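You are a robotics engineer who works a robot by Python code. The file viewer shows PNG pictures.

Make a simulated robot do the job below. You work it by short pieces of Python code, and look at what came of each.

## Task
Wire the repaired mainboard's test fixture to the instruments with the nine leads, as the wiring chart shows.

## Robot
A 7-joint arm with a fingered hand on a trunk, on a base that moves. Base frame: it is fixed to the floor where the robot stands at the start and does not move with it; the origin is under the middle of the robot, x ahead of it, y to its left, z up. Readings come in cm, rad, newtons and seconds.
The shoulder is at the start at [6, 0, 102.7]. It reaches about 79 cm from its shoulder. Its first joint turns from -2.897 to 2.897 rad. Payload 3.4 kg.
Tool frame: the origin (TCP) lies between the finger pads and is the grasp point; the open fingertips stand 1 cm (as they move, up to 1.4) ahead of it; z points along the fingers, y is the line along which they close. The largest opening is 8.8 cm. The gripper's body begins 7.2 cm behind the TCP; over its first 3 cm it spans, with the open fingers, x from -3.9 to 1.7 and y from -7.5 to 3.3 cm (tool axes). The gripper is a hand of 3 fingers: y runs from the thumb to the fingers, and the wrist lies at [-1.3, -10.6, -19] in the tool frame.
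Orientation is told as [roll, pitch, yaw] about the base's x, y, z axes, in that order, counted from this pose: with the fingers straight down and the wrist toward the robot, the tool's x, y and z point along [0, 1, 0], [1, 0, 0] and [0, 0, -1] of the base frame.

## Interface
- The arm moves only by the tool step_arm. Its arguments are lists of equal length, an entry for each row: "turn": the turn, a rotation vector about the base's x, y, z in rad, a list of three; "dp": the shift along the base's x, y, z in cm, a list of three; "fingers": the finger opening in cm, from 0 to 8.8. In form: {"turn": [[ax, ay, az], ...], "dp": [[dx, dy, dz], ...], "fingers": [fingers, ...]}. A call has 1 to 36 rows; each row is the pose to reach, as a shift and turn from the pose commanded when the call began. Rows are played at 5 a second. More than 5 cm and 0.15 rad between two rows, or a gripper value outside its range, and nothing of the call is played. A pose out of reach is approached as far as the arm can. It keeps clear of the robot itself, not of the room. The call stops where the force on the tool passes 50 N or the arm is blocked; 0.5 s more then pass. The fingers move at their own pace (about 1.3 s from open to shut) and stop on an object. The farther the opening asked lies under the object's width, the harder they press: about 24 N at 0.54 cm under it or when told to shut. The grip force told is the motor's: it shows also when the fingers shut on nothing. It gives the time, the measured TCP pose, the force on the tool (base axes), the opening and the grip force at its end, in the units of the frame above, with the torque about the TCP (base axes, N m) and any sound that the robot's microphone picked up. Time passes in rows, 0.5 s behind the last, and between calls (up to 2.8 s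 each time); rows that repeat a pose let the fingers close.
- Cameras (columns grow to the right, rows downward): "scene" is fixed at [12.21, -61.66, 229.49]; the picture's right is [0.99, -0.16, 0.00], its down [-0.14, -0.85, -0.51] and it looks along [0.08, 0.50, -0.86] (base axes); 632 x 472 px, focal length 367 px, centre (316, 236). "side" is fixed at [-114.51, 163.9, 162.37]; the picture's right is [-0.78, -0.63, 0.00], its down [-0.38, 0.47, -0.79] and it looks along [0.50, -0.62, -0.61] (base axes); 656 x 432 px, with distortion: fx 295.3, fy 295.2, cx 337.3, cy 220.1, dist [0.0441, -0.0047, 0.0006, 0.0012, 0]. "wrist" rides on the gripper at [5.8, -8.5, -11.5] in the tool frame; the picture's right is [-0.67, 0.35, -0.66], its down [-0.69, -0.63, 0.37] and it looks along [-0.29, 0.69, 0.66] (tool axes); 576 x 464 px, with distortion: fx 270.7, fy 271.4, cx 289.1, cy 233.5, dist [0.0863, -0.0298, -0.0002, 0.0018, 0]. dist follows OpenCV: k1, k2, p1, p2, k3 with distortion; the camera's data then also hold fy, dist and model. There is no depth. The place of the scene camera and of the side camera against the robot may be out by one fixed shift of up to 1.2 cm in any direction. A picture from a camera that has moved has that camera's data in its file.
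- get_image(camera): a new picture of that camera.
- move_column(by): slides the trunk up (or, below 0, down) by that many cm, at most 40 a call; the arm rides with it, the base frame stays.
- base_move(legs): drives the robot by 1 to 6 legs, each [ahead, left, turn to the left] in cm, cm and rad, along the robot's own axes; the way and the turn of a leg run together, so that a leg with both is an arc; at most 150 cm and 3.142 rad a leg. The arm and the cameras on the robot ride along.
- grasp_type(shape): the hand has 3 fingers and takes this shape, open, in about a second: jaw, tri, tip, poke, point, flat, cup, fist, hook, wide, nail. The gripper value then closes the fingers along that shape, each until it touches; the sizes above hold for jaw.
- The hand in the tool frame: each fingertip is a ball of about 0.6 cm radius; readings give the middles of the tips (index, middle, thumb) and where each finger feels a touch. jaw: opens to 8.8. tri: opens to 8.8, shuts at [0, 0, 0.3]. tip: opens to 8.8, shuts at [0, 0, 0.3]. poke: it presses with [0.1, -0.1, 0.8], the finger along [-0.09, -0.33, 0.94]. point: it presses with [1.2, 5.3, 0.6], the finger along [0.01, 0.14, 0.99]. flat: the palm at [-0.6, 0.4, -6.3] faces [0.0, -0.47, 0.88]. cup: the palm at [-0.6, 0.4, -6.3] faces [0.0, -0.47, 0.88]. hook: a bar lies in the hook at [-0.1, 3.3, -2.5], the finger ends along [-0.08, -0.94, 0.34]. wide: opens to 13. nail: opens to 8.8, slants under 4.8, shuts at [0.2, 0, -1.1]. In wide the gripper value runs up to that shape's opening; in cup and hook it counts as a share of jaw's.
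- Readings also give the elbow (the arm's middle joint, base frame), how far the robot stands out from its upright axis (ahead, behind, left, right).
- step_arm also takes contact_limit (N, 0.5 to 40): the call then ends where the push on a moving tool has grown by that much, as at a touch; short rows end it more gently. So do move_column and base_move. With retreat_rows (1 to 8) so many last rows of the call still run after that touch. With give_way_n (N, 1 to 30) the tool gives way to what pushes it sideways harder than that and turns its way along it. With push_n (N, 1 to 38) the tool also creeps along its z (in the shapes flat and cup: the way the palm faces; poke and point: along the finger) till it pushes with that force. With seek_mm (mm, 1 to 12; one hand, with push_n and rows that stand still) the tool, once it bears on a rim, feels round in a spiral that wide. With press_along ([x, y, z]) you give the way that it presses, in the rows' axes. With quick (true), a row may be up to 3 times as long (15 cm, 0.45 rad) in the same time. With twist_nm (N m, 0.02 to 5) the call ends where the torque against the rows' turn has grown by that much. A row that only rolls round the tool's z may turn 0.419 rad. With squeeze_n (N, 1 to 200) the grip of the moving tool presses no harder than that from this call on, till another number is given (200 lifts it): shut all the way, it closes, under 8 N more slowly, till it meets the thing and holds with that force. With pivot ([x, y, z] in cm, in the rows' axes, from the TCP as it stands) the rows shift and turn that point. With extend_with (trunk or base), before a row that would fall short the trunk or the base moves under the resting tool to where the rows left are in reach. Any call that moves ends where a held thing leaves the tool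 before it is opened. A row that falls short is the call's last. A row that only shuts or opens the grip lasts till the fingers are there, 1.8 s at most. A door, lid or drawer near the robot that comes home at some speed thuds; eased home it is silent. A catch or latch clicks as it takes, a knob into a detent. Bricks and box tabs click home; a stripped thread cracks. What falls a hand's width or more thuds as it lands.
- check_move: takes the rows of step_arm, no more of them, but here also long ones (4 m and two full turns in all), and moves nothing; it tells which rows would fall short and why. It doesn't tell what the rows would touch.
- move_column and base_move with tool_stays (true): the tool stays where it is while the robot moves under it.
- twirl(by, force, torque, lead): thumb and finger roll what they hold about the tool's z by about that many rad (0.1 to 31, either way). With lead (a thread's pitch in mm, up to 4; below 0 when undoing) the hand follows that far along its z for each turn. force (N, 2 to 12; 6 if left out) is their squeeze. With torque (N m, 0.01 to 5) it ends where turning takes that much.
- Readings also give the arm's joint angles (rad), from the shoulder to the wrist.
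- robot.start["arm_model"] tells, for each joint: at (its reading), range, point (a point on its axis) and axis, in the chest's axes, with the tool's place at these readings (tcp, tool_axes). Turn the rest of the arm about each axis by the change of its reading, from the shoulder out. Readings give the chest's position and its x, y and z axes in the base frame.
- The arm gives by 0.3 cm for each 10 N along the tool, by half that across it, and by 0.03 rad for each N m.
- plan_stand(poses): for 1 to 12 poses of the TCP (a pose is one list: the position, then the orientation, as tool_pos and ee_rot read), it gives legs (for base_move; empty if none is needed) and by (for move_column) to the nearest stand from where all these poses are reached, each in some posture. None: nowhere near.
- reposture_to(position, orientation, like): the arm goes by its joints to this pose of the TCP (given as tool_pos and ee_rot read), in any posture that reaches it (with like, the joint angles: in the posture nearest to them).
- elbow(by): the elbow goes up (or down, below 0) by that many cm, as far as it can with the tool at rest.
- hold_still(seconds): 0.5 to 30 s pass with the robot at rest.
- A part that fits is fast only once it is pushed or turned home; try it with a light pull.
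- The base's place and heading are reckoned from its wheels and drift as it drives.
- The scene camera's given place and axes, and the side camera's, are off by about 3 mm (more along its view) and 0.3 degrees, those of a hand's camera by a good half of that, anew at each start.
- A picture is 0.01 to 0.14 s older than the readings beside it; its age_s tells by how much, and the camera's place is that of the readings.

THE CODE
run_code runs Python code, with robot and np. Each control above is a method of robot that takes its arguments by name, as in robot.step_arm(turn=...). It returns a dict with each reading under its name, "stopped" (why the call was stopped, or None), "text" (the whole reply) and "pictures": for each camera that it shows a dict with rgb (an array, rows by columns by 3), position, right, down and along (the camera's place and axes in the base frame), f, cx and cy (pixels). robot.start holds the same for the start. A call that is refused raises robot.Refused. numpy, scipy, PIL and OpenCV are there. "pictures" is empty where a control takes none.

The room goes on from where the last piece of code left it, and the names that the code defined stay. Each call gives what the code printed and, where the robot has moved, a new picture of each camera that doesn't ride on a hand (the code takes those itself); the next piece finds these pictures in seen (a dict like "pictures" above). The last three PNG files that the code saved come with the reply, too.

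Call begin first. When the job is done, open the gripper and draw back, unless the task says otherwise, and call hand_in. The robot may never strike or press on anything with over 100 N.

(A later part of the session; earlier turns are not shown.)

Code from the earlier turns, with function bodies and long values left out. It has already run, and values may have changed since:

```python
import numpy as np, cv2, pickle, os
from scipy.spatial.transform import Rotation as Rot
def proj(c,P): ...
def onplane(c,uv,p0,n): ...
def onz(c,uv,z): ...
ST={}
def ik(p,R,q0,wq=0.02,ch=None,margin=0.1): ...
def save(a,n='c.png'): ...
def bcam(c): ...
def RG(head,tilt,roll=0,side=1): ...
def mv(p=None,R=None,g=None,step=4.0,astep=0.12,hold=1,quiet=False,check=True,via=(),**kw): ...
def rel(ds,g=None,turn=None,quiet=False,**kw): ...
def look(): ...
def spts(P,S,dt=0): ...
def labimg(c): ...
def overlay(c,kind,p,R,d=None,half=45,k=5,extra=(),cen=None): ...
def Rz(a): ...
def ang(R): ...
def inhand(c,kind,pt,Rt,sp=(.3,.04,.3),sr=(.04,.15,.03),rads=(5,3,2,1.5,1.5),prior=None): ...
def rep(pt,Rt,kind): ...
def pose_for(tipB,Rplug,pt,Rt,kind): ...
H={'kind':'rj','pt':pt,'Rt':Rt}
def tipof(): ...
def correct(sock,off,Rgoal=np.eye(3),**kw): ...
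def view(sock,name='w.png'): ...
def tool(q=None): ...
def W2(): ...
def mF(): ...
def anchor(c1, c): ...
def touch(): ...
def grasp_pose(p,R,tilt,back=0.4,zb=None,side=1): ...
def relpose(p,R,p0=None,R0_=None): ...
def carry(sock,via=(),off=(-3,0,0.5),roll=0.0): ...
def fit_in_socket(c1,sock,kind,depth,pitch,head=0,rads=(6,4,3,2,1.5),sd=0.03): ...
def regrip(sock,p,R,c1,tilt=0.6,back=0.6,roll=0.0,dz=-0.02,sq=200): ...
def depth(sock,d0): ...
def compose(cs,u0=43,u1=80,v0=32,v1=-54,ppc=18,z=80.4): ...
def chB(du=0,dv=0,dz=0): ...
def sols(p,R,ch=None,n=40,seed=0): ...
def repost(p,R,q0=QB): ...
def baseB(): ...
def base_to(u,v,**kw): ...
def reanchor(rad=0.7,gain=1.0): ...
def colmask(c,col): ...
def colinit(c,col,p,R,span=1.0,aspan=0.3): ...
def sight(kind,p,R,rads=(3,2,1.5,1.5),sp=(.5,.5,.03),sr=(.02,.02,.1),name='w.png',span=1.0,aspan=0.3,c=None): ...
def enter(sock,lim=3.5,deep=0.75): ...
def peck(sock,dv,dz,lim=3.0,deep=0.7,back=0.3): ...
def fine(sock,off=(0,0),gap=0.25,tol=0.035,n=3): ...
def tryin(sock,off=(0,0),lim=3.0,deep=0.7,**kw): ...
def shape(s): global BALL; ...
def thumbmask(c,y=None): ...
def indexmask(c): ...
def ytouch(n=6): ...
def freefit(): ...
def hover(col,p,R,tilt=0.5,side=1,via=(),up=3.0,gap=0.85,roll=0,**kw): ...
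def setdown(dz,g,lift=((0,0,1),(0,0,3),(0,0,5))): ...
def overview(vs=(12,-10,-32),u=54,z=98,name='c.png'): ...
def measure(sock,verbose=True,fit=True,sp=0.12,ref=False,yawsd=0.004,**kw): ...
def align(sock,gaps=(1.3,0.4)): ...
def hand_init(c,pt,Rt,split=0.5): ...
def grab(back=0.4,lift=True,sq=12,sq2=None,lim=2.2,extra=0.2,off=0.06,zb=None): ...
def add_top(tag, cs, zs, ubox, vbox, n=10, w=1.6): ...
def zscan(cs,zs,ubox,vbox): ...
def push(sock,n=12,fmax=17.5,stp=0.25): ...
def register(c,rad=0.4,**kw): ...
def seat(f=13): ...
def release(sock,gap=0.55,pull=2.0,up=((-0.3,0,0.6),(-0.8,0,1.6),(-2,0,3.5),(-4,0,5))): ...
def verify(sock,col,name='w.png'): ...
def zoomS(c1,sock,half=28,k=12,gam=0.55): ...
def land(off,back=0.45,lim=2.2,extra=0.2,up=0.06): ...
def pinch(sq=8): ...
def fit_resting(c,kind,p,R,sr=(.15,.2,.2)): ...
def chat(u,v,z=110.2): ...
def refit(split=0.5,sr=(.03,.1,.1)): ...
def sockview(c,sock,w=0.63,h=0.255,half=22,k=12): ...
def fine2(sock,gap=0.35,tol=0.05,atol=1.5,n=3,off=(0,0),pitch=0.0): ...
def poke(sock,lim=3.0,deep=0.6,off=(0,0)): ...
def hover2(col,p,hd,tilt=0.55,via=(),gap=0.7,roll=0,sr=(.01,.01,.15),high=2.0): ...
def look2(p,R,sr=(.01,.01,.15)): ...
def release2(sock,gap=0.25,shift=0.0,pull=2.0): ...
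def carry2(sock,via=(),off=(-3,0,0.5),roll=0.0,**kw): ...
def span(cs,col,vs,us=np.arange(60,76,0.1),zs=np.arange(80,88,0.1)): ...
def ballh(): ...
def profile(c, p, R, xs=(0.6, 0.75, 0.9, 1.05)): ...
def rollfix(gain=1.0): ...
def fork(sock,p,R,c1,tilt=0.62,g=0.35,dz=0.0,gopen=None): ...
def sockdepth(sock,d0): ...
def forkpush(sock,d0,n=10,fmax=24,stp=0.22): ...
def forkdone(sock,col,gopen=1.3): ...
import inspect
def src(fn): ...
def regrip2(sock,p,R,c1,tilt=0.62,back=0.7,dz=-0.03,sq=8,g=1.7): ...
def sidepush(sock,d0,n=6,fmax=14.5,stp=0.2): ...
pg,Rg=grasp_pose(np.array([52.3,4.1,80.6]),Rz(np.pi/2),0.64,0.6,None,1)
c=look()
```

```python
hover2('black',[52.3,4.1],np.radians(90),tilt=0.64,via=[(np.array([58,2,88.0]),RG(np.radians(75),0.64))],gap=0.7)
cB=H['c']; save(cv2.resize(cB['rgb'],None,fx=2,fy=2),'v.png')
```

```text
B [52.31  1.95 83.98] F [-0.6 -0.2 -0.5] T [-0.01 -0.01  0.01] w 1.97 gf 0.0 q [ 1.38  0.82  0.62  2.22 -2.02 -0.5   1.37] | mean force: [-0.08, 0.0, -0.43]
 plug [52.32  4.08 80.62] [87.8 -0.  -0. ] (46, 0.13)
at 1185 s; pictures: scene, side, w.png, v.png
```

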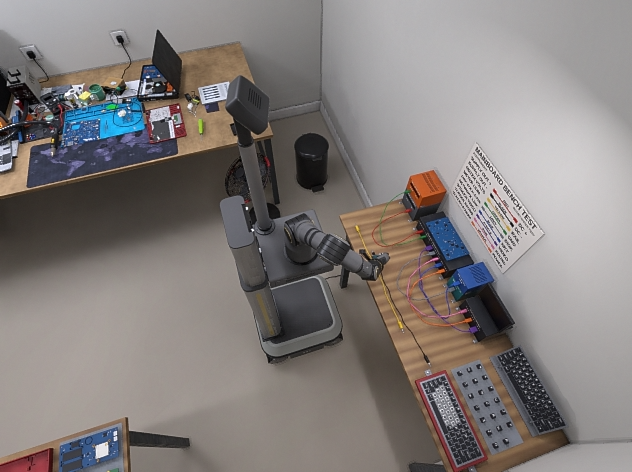

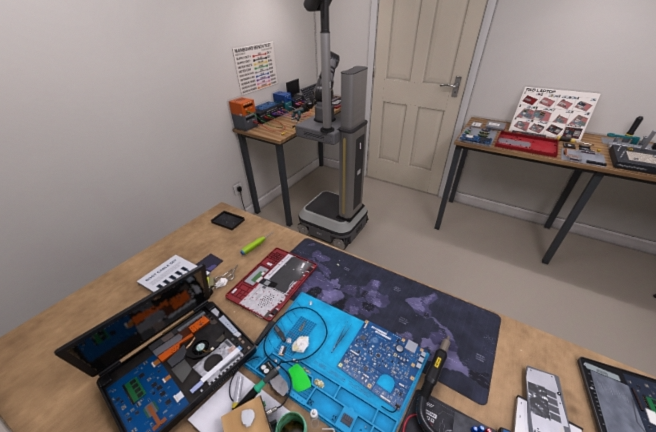

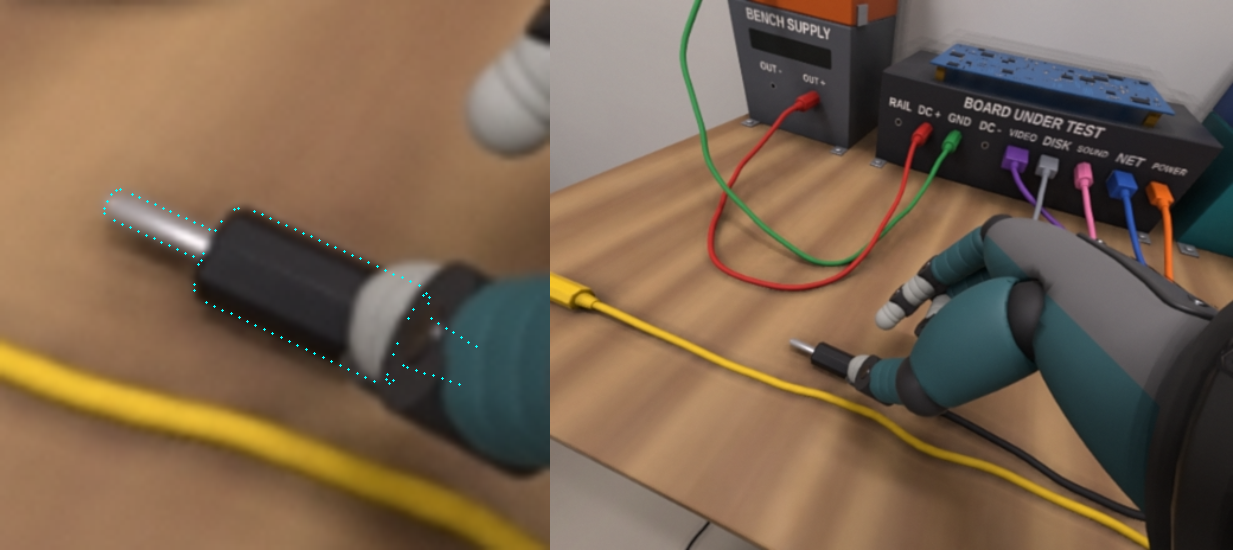

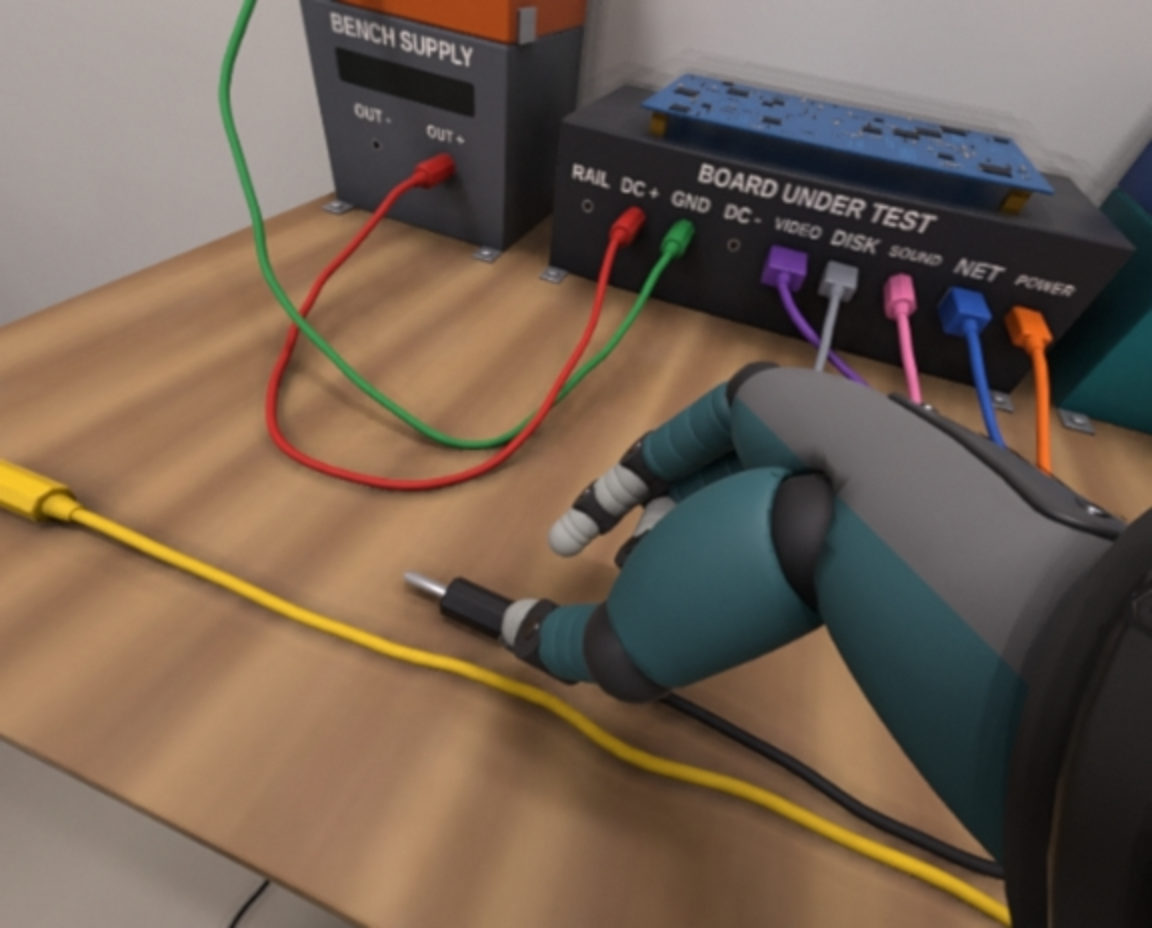

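```python
for uv in [(400,652),(450,665),(500,682),(550,703),(600,736),(650,762)]:
    print(onz(cB,(uv[0]/2,uv[1]/2),80.22).round(2))
cs=bcam(robot.get_image(camera='scene')['pictures']['scene'])
# green strand in wrist picture cB
G=[(245,5),(225,70),(232,130),(255,210),(270,275),(310,330),(370,385),(430,430),(480,443)]
im=cv2.resize(cs['rgb'][170:270,350:440],None,fx=9,fy=9,interpolation=cv2.INTER_CUBIC).copy()
cols=[(255,0,0),(255,255,0),(0,255,255),(255,0,255),(255,255,255),(0,0,255),(255,128,0),(0,0,0),(128,128,255)]
for g_,co in zip(G,cols):
    for u in np.arange(56,76,2.0):
        P=onplane(cB,(g_[0]/2,g_[1]/2),np.array([u,0,0]),np.array([1.,0,0]))
        if P[2]<80: continue
        x,y=np.ravel(proj(cs,P))[:2]; q=(int((x+.5-350)*9),int((y+.5-170)*9))
        cv2.circle(im,q,2,co,-1); cv2.putText(im,str(int(u)),(q[0]+3,q[1]),0,0.3,co,1)
    print(g_,[onplane(cB,(g_[0]/2,g_[1]/2),np.array([u,0,0]),np.array([1.,0,0])).round(1).tolist() for u in (60,64,68)])
save(im,'w.png')
```

```text
[50.22  5.9  80.22]
[50.46  4.33 80.22]
[50.59  2.71 80.22]
[50.63  1.08 80.22]
[50.37 -0.59 80.22]
[50.3  -2.11 80.22]
(245, 5) [[60.0, 15.7, 93.4], [64.0, 19.6, 92.6], [68.0, 23.5, 91.8]]
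(225, 70) [[60.0, 17.0, 91.6], [64.0, 21.3, 90.4], [68.0, 25.5, 89.2]]
(232, 130) [[60.0, 17.4, 90.0], [64.0, 21.8, 88.3], [68.0, 26.2, 86.6]]
(255, 210) [[60.0, 17.5, 87.4], [64.0, 21.8, 85.2], [68.0, 26.2, 82.9]]
(270, 275) [[60.0, 17.7, 84.9], [64.0, 22.1, 82.0], [68.0, 26.5, 79.1]]
(310, 330) [[60.0, 16.4, 82.9], [64.0, 20.5, 79.5], [68.0, 24.6, 76.0]]
(370, 385) [[60.0, 13.8, 81.0], [64.0, 17.3, 77.1], [68.0, 20.7, 73.2]]
(430, 430) [[60.0, 10.9, 79.6], [64.0, 13.7, 75.4], [68.0, 16.4, 71.1]]
(480, 443) [[60.0, 8.4, 79.9], [64.0, 10.5, 75.8], [68.0, 12.6, 71.6]]
at 1185 s; pictures: w.png
```

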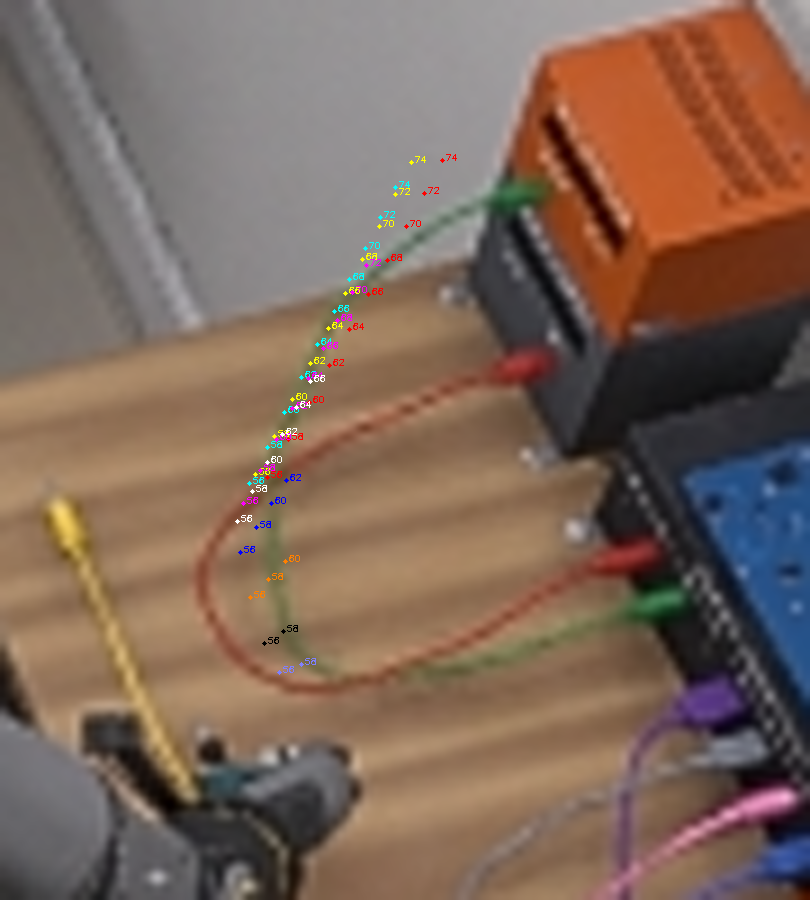

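```python
p,R=H['p'],H['R']
pg,Rg=grasp_pose(p,R,H['tilt'],0.3,None,1); print(pg)
d,tv=relpose(pg+[0.15,0,0.6],Rg,H['c']['TP'],H['c']['TR']); top_=d+[0,0,1.2]
rel([top_*0.5,top_,top_],turn=[tv*0.5,tv,tv],quiet=True)
rel([[0,0,-0.4],[0,0,-0.8],[0,0,-1.0],[0,0,-1.2],[0,0,-1.2]],contact_limit=2)
rel([[0.2,0,0],[0.4,0,0],[0.6,0,0],[0.8,0,0],[0.95,0,0],[0.95,0,0],[0.6,0,0],[0.6,0,0]],contact_limit=3)
look2(p+[0.7,0,0],R,sr=(.01,.01,.15))
```

```text
[52.346  3.605 80.903]
 B [52.59  3.63 81.46] F [ 0.1  0.6 -1.2] T [-0.03  0.01  0.  ] w 1.97 gf 0.1 q [ 1.43  0.95  0.68  2.24 -1.87 -0.36  1.17] | 
 B [53.02  3.51 81.54] F [ 0.   0.3 -0.3] T [-0.01  0.02 -0.02] w 1.99 gf 0.0 q [ 1.4   0.96  0.67  2.22 -1.87 -0.36  1.18] | 
 plug [52.81  3.99 80.62] [86.5 -0.  -0. ] (29, 0.13)
at 1189 s; pictures: scene, side, w.png
```

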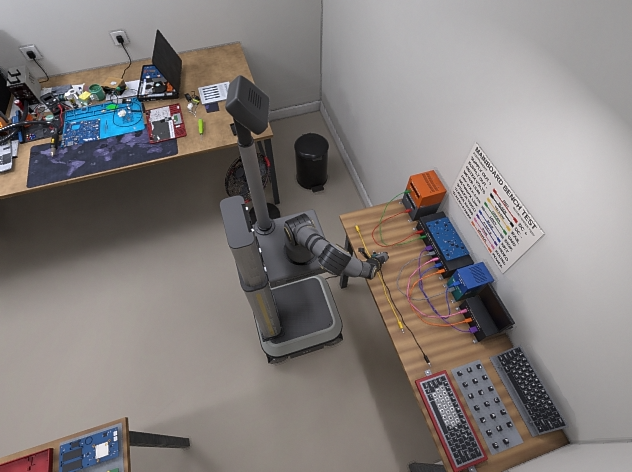

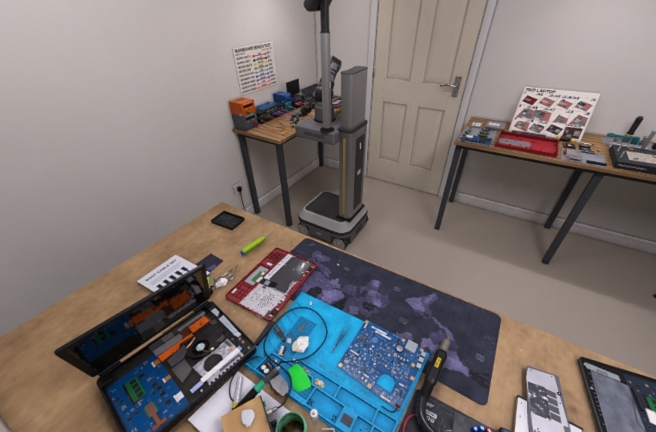

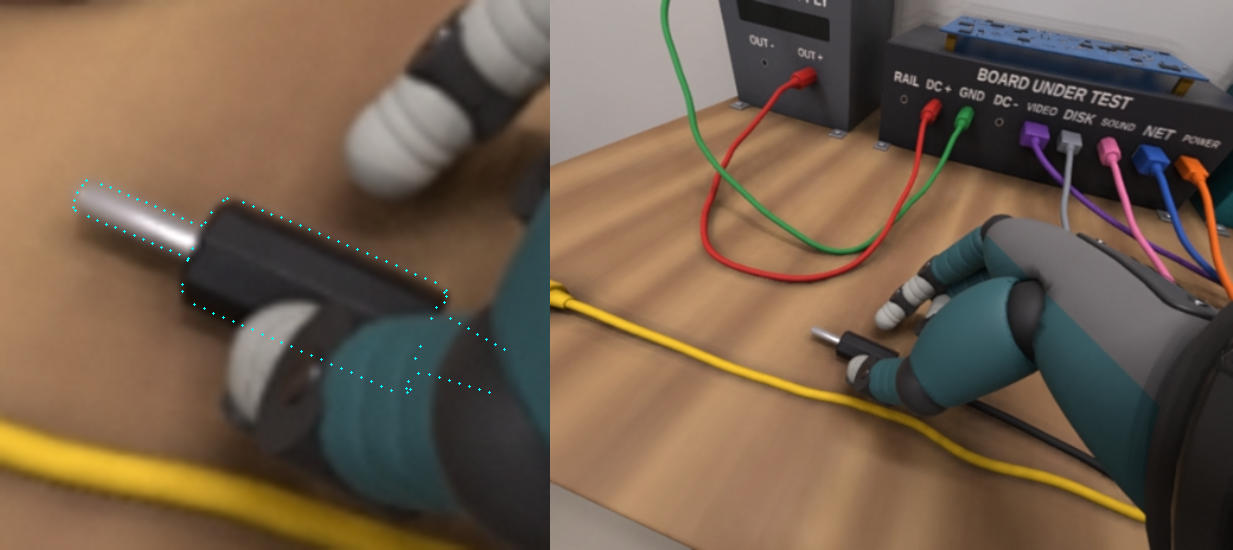

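```python
p,R=H['p'],H['R']; H.pop('bias',None)
pg,Rg=grasp_pose(p,R,H['tilt'],0.6,None,1)
d,tv=relpose(pg+[0.1,0,0.45],Rg,H['c']['TP'],H['c']['TR'])
rel([d*0.5,d,d],turn=[tv*0.5,tv,tv],quiet=True)
r=rel([[0,0,-z] for z in (0.12,0.24,0.34,0.44,0.54,0.64,0.64)],contact_limit=2.8)
rel([[-0.05,0,0.02]]*2,quiet=True)
look2(p,R,sr=(.01,.01,.05))
o=pinch(7); print(ballh())
save(np.hstack([o,cv2.resize(look()['rgb'],(683,550))]),'w.png')
```

```text
B [52.9   3.19 81.05] F [ 1.3 -0.7  2.4] T [0.02 0.01 0.01] w 1.81 gf 0.0 q [ 1.43  0.98  0.68  2.22 -1.88 -0.33  1.18] | touch: [[-0.48, 1.6, 0.88], -, [-0.38, -1.67, 0.98]] ; stopped in row 6: the force on the tool changed by as much as was asked; the commanded pose now lies on the row's line, as far along as the tool got
 plug [52.78  3.97 80.62] [85.6 -0.  -0. ] (35, 0.12)
 B [52.9   3.22 81.05] F [0.2 0.2 0.5] T [-0.01  0.02  0.02] w 0.98 gf 3.1 q [ 1.44  0.98  0.68  2.22 -1.88 -0.33  1.17] | mean force: [-0.11, -0.2, 0.82] ; touch: [[-0.04, 0.59, 0.38], -, [-0.07, -0.75, 0.38]]
 in tool [ 0.364 -0.073  0.673] axis [0.802 0.024 0.597] | bench tip [53.117  6.928 80.736] head/pitch/roll deg [85.2 -0.1  0. ]
(63, 0.13) touch [-0.08   0.022] [[0.05, 0.98, 0.33], [-0.69, -0.27, -4.33], [-0.06, -1.21, 0.31]]
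(0.09, -0.52)
at 1193 s; pictures: scene, side, w.png
```

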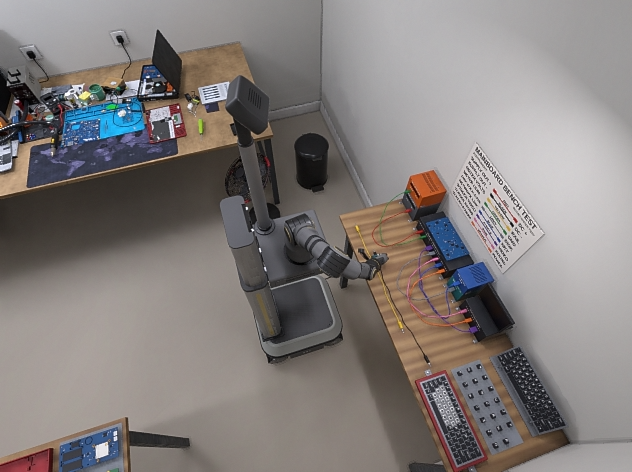

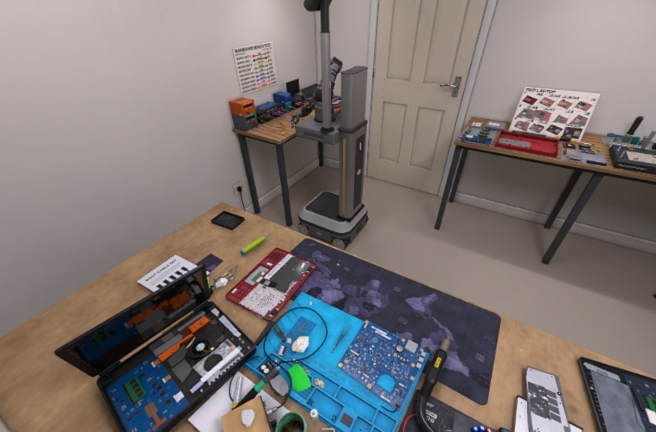

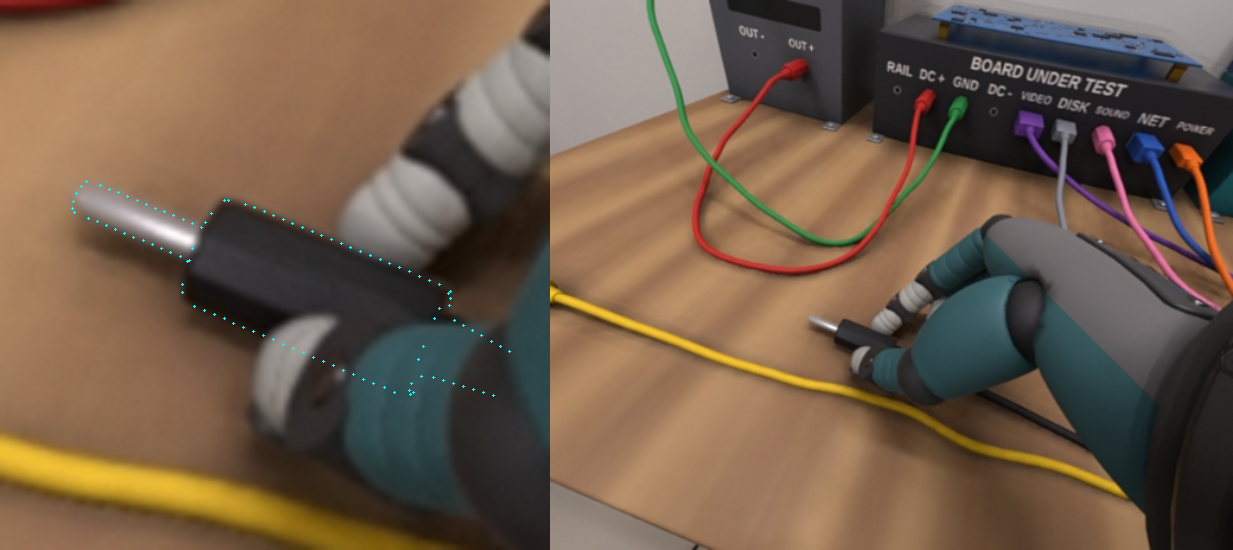

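```python
print(ST['r']['trunk travel left (down, up)'], ST['r']['chest position'])
path=[((52.9,3.2,85),86),((55,10,85.5),72),((57,18,86),55),((61,26,86),28),((68,29.5,85.8),3),((71.8,25,85.4),0),((75.2,24.64,84.7),0)]
for st in [(14,10,110.2),(14,10,116),(14,10,119),(9,10,110.2),(11,10,116)]:
    q=np.array(ST['r']['joint angles']); print(st)
    for P,h in path:
        q,e,_=ik(np.array(P,float),RG(np.radians(h),0.64),q,ch=chat(*st)); print('  ',q.round(2),round(e,3))
```

```text
[-56.8, 2.2] [12.31, 11.54, 109.5]
(14, 10, 110.2)
   [ 1.46  0.84  0.73  2.29 -1.88 -0.38  1.26] 0.0
   [ 0.96  0.64  0.53  2.47 -0.71 -0.61  0.65] 2.777
   [ 0.5   0.63  0.62  2.47  0.25 -0.87  0.43] 6.534
   [ 0.13  0.91  0.81  2.16  1.09 -1.25  0.27] 0.0
   [-0.12  1.21  0.84  1.48  1.39 -1.52  0.14] 0.0
   [-0.04  1.23  0.8   1.41  1.37 -1.46  0.07] 0.0
   [-0.08  1.31  0.78  1.21  1.36 -1.41 -0.04] 0.0
(14, 10, 116)
   [ 1.47  1.11  0.69  2.18 -1.84 -0.27  1.04] 0.0
   [ 1.86  1.8   0.98  2.39 -2.63  0.56  1.49] 0.0
   [ 0.97  1.32  0.86  2.46 -2.76  1.11  2.9 ] 9.381
   [ 0.56  1.82  1.18  2.07 -2.76  1.76  2.9 ] 0.528
   [ 0.11  1.96  1.53  1.39 -2.73  1.91  2.9 ] 2.583
   [ 0.18  1.96  1.51  1.3  -2.71  1.83  2.9 ] 0.261
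   [ 0.1   1.95  1.54  1.09 -2.7   1.71  2.85] 0.0
(14, 10, 119)
   [ 1.48  1.24  0.66  2.11 -1.85 -0.24  0.96] 0.0
   [ 1.91  1.92  0.91  2.31 -2.65  0.55  1.36] 0.0
   [ 0.93  1.4   0.78  2.4  -2.76  1.13  2.9 ] 12.604
   [ 0.54  1.85  1.11  2.   -2.76  1.71  2.9 ] 2.839
   [ 0.09  1.96  1.49  1.32 -2.74  1.86  2.9 ] 4.926
   [ 0.15  1.96  1.47  1.22 -2.72  1.77  2.9 ] 2.517
   [ 0.05  1.96  1.47  0.99 -2.67  1.63  2.89] 0.008
(9, 10, 110.2)
   [ 1.3   0.88  0.7   2.13 -1.9  -0.36  1.4 ] 0.0
   [ 0.77  0.67  0.44  2.33 -0.72 -0.55  0.79] 0.0
   [ 0.29  0.63  0.42  2.37  0.24 -0.72  0.52] 0.0
   [-0.    0.87  0.63  1.99  1.16 -1.07  0.2 ] 0.0
   [-0.22  1.23  0.69  1.23  1.49 -1.4  -0.02] 0.0
   [-0.16  1.28  0.66  1.1   1.48 -1.35 -0.1 ] 0.0
   [-0.22  1.42  0.65  0.82  1.49 -1.32 -0.25] 0.0
(11, 10, 116)
   [ 1.37  1.13  0.69  2.1  -1.85 -0.28  1.13] 0.0
   [ 1.71  1.78  1.04  2.29 -2.61  0.55  1.57] 0.0
   [ 0.99  1.39  0.92  2.35 -2.76  1.05  2.81] 7.379
   [ 0.52  1.77  1.19  1.97 -2.71  1.67  2.9 ] 0.002
   [ 0.06  1.96  1.54  1.23 -2.71  1.83  2.9 ] 0.005
   [ 0.1   1.94  1.55  1.12 -2.71  1.74  2.85] 0.0
   [-0.02  1.92  1.58  0.84 -2.69  1.59  2.78] 0.0
at 1193 s; pictures: none, as the robot has not moved
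```

```python
rel([[0,0,0],[0,0,0.4],[0,0,1.0],[0,0,2],[0,0,3.5],[0,0,3.5]],squeeze_n=7)
o1=refit(0.4,sr=(.02,.1,.04)); print(ballh())
base_to(10.5,10,tool_stays=True)
o2=refit(0.4,sr=(.02,.1,.04)); print(ballh())
reanchor()
save(np.hstack([o1,o2,cv2.resize(look()['rgb'],(683,550))]),'w.png')
```

```text
B [52.9   3.19 84.4 ] F [0.1 0.3 0.3] T [-0.    0.05  0.02] w 0.96 gf 3.0 q [ 1.42  0.82  0.7   2.28 -1.89 -0.4   1.3 ] | touch: [[0.06, 0.7, 0.44], -, [-0.01, -0.74, 0.3]]
 in tool [ 0.344 -0.04   0.71 ] axis [0.817 0.027 0.576] | bench tip [53.165  6.909 84.125] head/pitch/roll deg [85.  -1.6  0.4]
(63, 0.15) touch [-0.05   0.035] [[0.05, 0.98, 0.33], [-0.73, -0.26, -4.46], [-0.06, -1.21, 0.31]]
(0.15, -0.52)
 B [52.94  3.23 84.42] F [-0.4 -0.2  0. ] T [0.   0.   0.02] w 0.96 gf 3.1 q [ 1.31  0.86  0.7   2.16 -1.93 -0.38  1.41] | touch: [[-0.03, 0.56, 0.42], -, [0.02, -0.71, 0.35]]
 base (array([10.386, 10.283]), np.float64(0.003190563176462574))
 in tool [ 0.348 -0.047  0.701] axis [0.819 0.026 0.573] | bench tip [53.182  6.943 84.168] head/pitch/roll deg [85.2 -1.8  0.5]
(63, 0.15) touch [-0.058  0.011] [[0.05, 0.98, 0.33], [-0.73, -0.26, -4.46], [-0.06, -1.21, 0.31]]
(0.14, -0.52)
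register n 27 d [ 0.068  0.    -0.039] mrad [ 0.2  0.3 -1. ]
at 1197 s; pictures: scene, side, w.png
```

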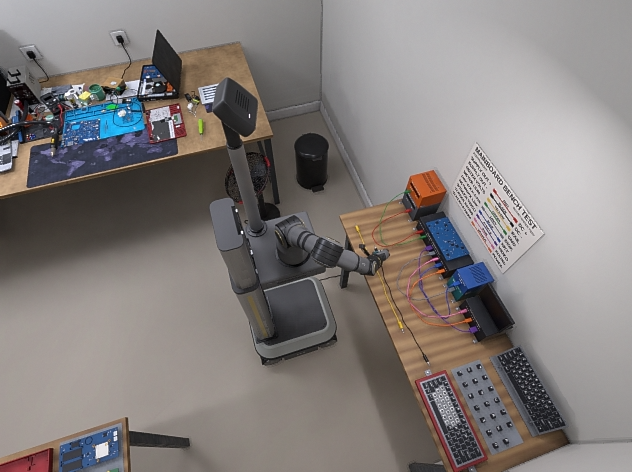

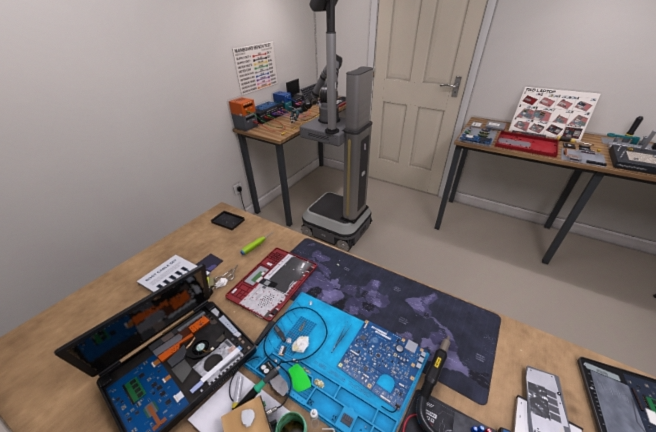

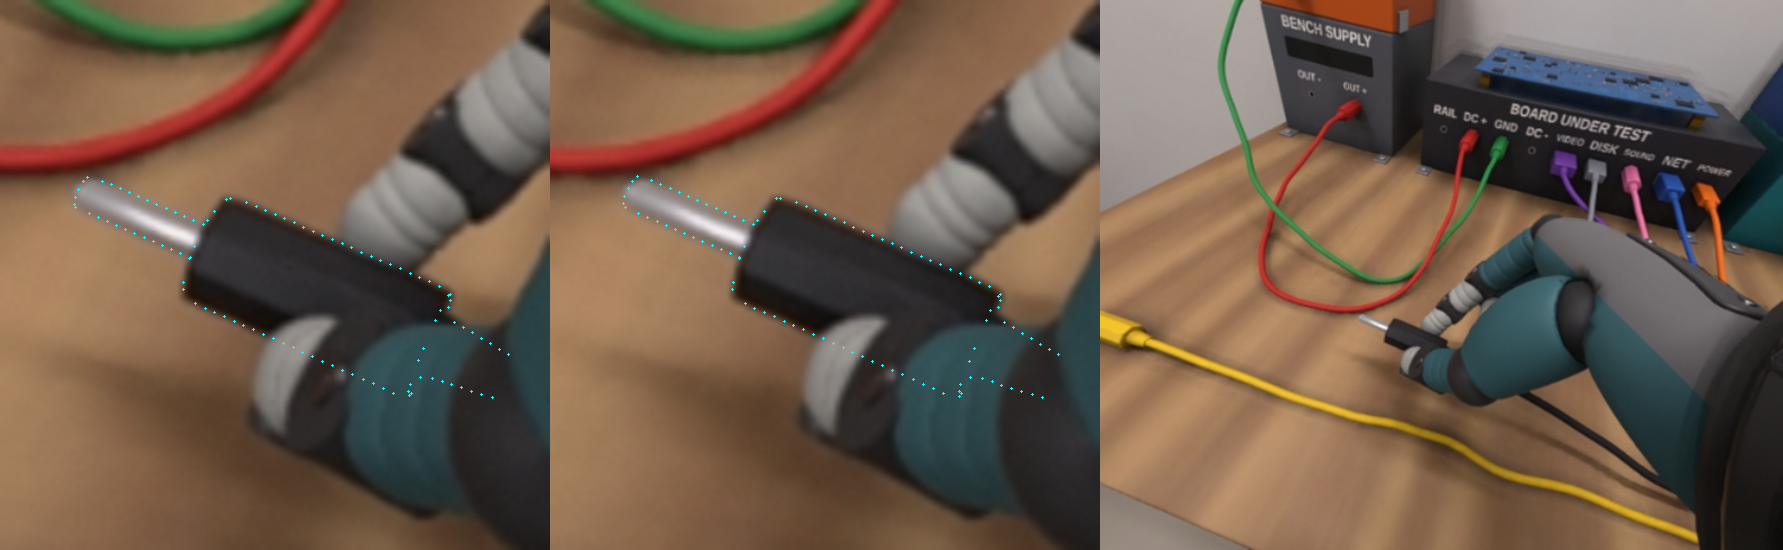

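```python
T=0.64
via=[(np.array(P,float),RG(np.radians(h),T)) for P,h in [((55,10,84.6),72),((57,18,84.8),55),((61,25.5,85),28)]]
mv(np.array([68,28.5,85.2]),RG(0.05,T),via=via,step=2.5,astep=0.09,hold=2)
o=refit(0.4); print(ballh())
save(np.hstack([o,cv2.resize(look()['rgb'],(683,550))]),'w.png')
```

```text
B [68.12 28.59 85.2 ] F [ 0.4 -0.4 -0.2] T [-0.   -0.01  0.01] w 1.02 gf 3.4 q [-0.16  1.21  0.73  1.34  1.45 -1.42  0.03] | mean force: [0.36, 0.15, 0.12] ; touch: [[-0.01, 0.63, 0.41], -, [0.02, -0.57, 0.27]]
 in tool [ 0.356 -0.025  0.771] axis [ 0.849 -0.007  0.529] | bench tip [71.868 28.819 85.013] head/pitch/roll deg [ 3.2 -4.3  0.1]
(59, 0.14) touch [-0.036  0.002] [[0.05, 0.98, 0.33], [-0.71, -0.23, -4.64], [-0.02, -1.05, 0.25]]
(0.22, -0.56)
at 1202 s; pictures: scene, side, w.png
```

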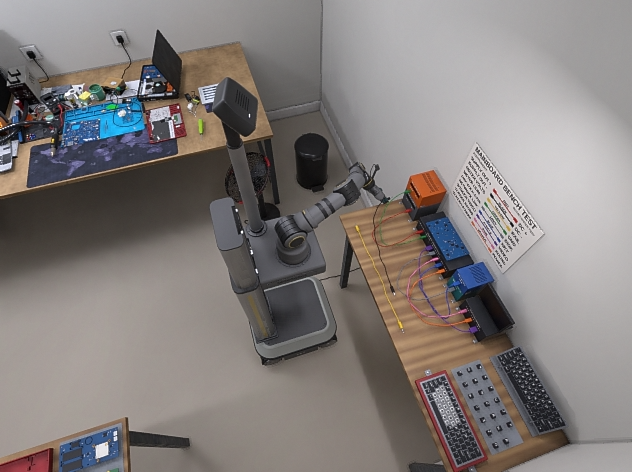

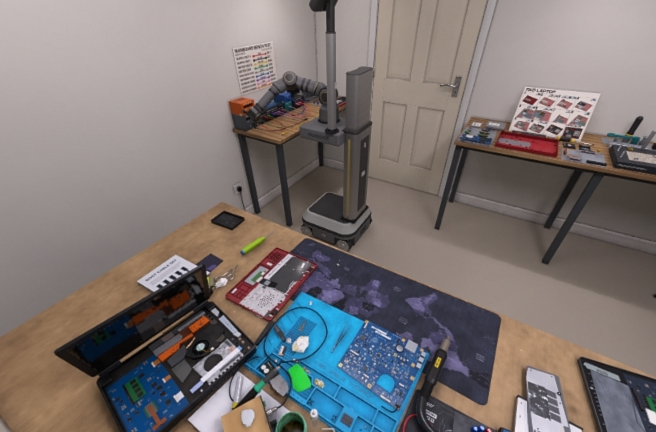

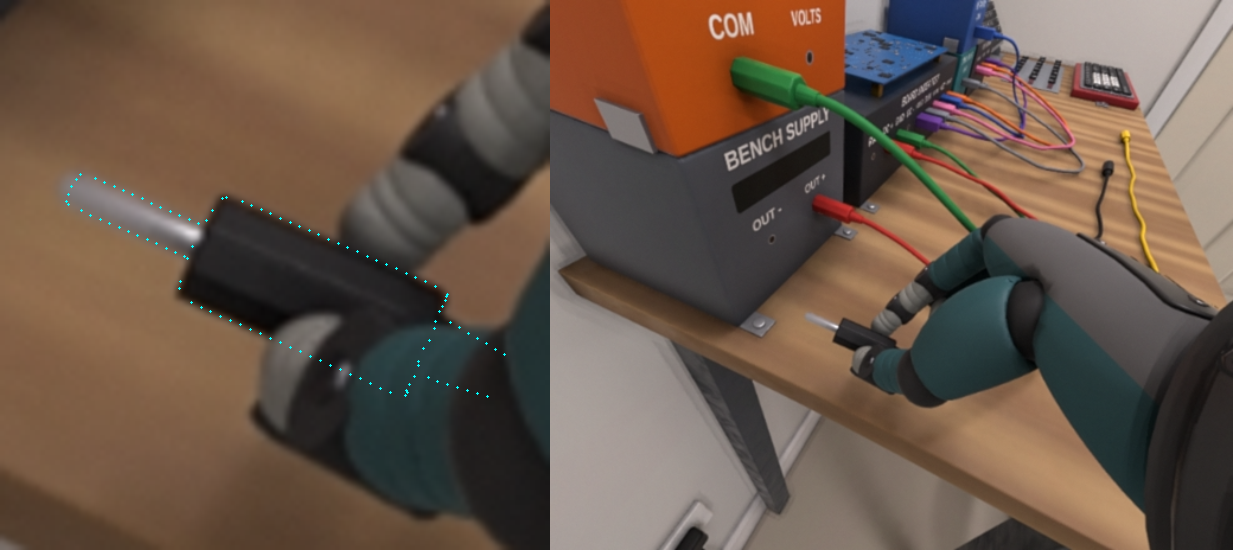

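```python
sock='OUT-'
carry2(sock,via=[(np.array([70.5,27.5,85.1]),RG(0.02,0.6))],off=(-1.5,0,0.1),roll=0.0,step=1.0,contact_limit=3)
o=refit(0.4); print(ballh())
measure(sock,ref=True,yawsd=0.03,sp=0.25)
view(sock)
```

```text
B [71.83 24.51 85.02] F [-1.3  0.4 -0.3] T [0.   0.03 0.  ] w 1.02 gf 3.1 q [-0.11  1.26  0.73  1.16  1.5  -1.39 -0.16] | mean force: [-0.2, 0.12, 0.37] ; touch: [[0.04, 0.59, 0.38], -, [0.04, -0.65, 0.31]]
 in tool [ 0.391 -0.026  0.772] axis [ 0.879 -0.004  0.477] | bench tip [75.595 24.541 84.782] head/pitch/roll deg [ 0.  -3.9  1. ]
(56, 0.17) touch [-0.024 -0.004] [[0.05, 0.98, 0.33], [-0.71, -0.23, -4.64], [-0.02, -1.05, 0.25]]
(0.24, -0.57)
 tip [-1.73  0.09  0.43] hpr [ 0.3 -4.6  1.1] (55, 0.18) lm 15 d [-0.02  0.16  0.04] pt [ 0.4  -0.04  0.76] ax [ 0.885 -0.01   0.466] w 1.02 gf 3.1
at 1205 s; pictures: scene, side, w.png
```

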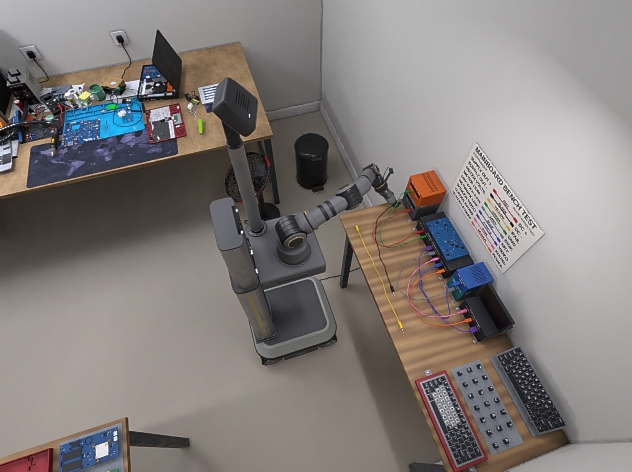

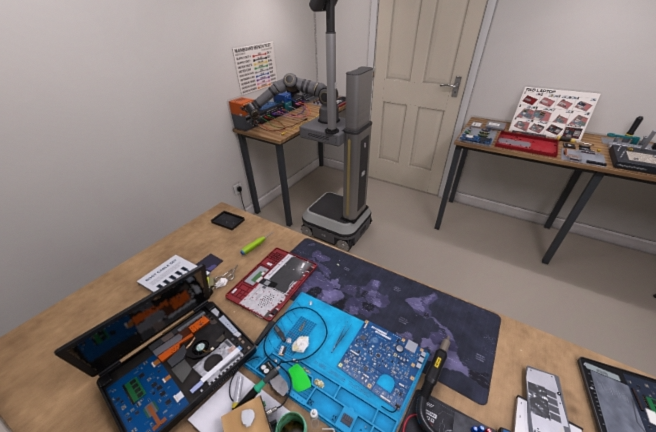

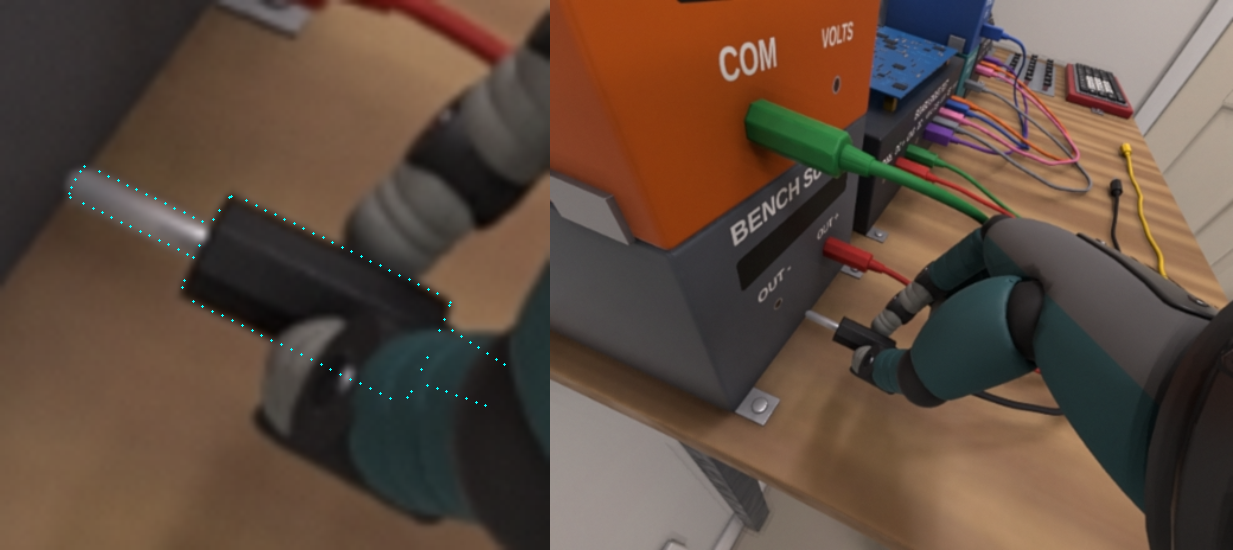

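```python
correct(sock,[-0.8,0,0],Rot.from_euler('y',0.015).as_matrix(),contact_limit=3); measure(sock,yawsd=0.02)
fine2(sock,gap=0.4,pitch=0.3,tol=0.05,n=2)
dep=poke(sock,lim=2.5,deep=0.7); print(dep,ballh())
```

```text
tip [-0.76 -0.07 -0.14] hpr [0.1 2.8 1.2] (51, 0.16) lm 11 d [0.07 0.16 0.08] pt [ 0.38 -0.03  0.79] ax [ 0.868 -0.011  0.497] w 1.0 gf 3.7
 tip [-0.41  0.04 -0.08] hpr [-0.3  2.   1.1] (46, 0.13) lm 11 d [0.07 0.08 0.04] pt [ 0.36 -0.02  0.8 ] ax [ 0.856 -0.012  0.517] w 1.0 gf 3.5
 tip [-0.43 -0.03 -0.05] hpr [0.2 0.7 1.1] (44, 0.14) lm 11 d [-0.05  0.04  0.07] pt [ 0.36 -0.02  0.8 ] ax [ 0.853 -0.012  0.522] w 1.0 gf 3.3
 B [73.64 24.62 84.97] F [-1.7 -0.3  0. ] T [-0.01 -0.04  0.  ] w 1.02 gf 5.0 q [-0.14  1.32  0.72  0.99  1.52 -1.39 -0.28] | touch: [[-0.06, 0.56, 0.42], -, [-0.06, -0.63, 0.26]] ; stopped in row 6: the force on the tool changed by as much as was asked; the commanded pose now lies on the row's line, as far along as the tool got
 tip [-0.06 -0.01 -0.14] hpr [0.2 1.7 1.2] (39, 0.12) lm 10 d [-0.04 -0.02 -0.04] pt [ 0.26 -0.01  0.77] ax [ 0.843 -0.012  0.538] w 1.02 gf 5.0
-0.06103120158394404 (0.26, -0.47)
at 1209 s; pictures: scene, side, w.png, z.png
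```

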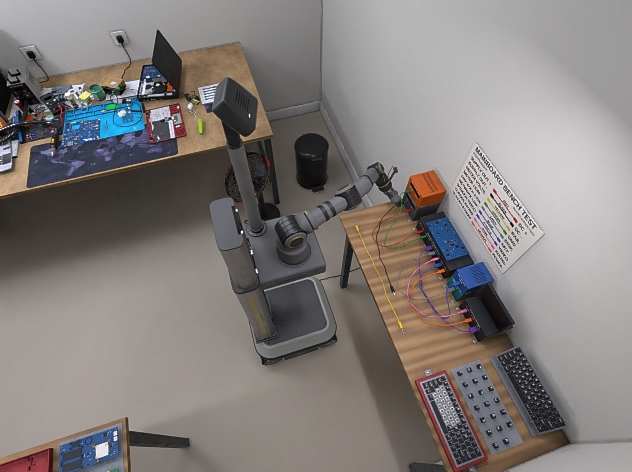

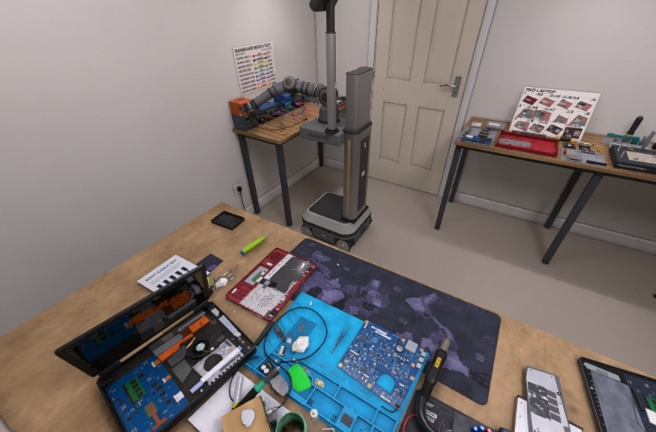

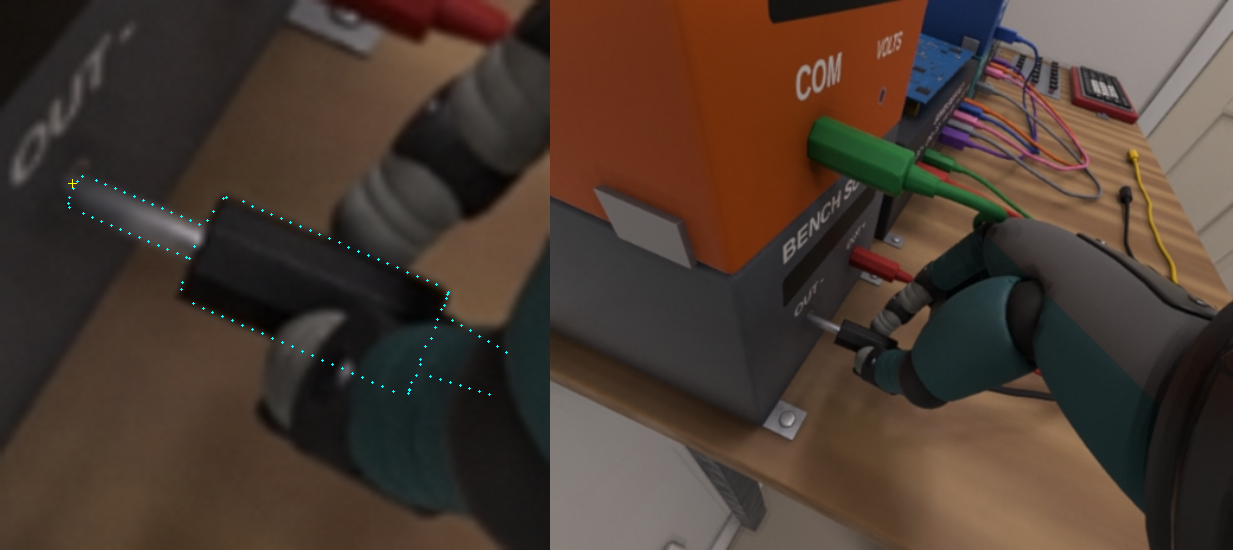

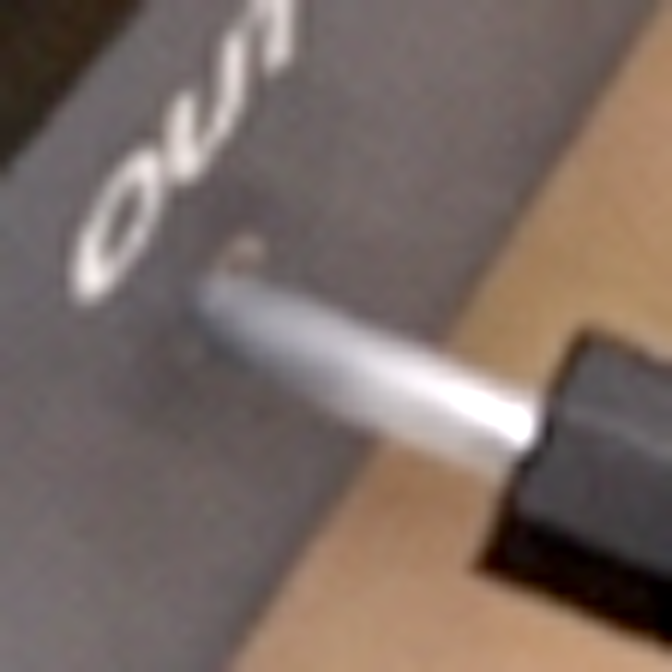

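```python
rel([[-0.15,0,0.02],[-0.3,-0.01,0.08],[-0.3,-0.01,0.08],[-0.3,-0.01,0.08]],quiet=True)
measure(sock,yawsd=0.02)
fine2(sock,gap=0.25,pitch=0.3,tol=0.04,n=2,atol=2.5,off=(-0.01,0.02))
dep=poke(sock,lim=2.5,deep=0.7,off=(-0.01,0.02)); print(dep,ballh())
```

```text
tip [-0.28  0.03 -0.04] hpr [0.2 0.8 1.2] (44, 0.14) lm 11 d [-0.01  0.07  0.09] pt [ 0.27 -0.01  0.81] ax [ 0.853 -0.012  0.522] w 0.93 gf 3.5
 tip [-0.3  -0.01  0.02] hpr [0.2 0.5 1.2] (44, 0.14) lm 11 d [-0.09  0.11 -0.05] pt [ 0.27 -0.01  0.82] ax [ 0.855 -0.012  0.519] w 0.93 gf 3.5
 B [73.66 24.41 85.01] F [-1.4  0.5  0.1] T [ 0.03 -0.    0.01] w 0.86 gf 4.7 q [-0.14  1.32  0.72  0.99  1.52 -1.39 -0.28] | touch: [[-0.01, 0.57, 0.41], -, [-0.09, -0.61, 0.44]] ; stopped in row 6: the force on the tool changed by as much as was asked; the commanded pose now lies on the row's line, as far along as the tool got
 tip [-0.08 -0.05 -0.04] hpr [0.2 1.5 1.2] (38, 0.17) lm 10 d [-0.03  0.16  0.04] pt [ 0.21 -0.01  0.77] ax [ 0.846 -0.013  0.534] w 0.86 gf 4.7
-0.07561778685119691 (0.3, -0.43)
at 1213 s; pictures: scene, side, w.png, z.png
```

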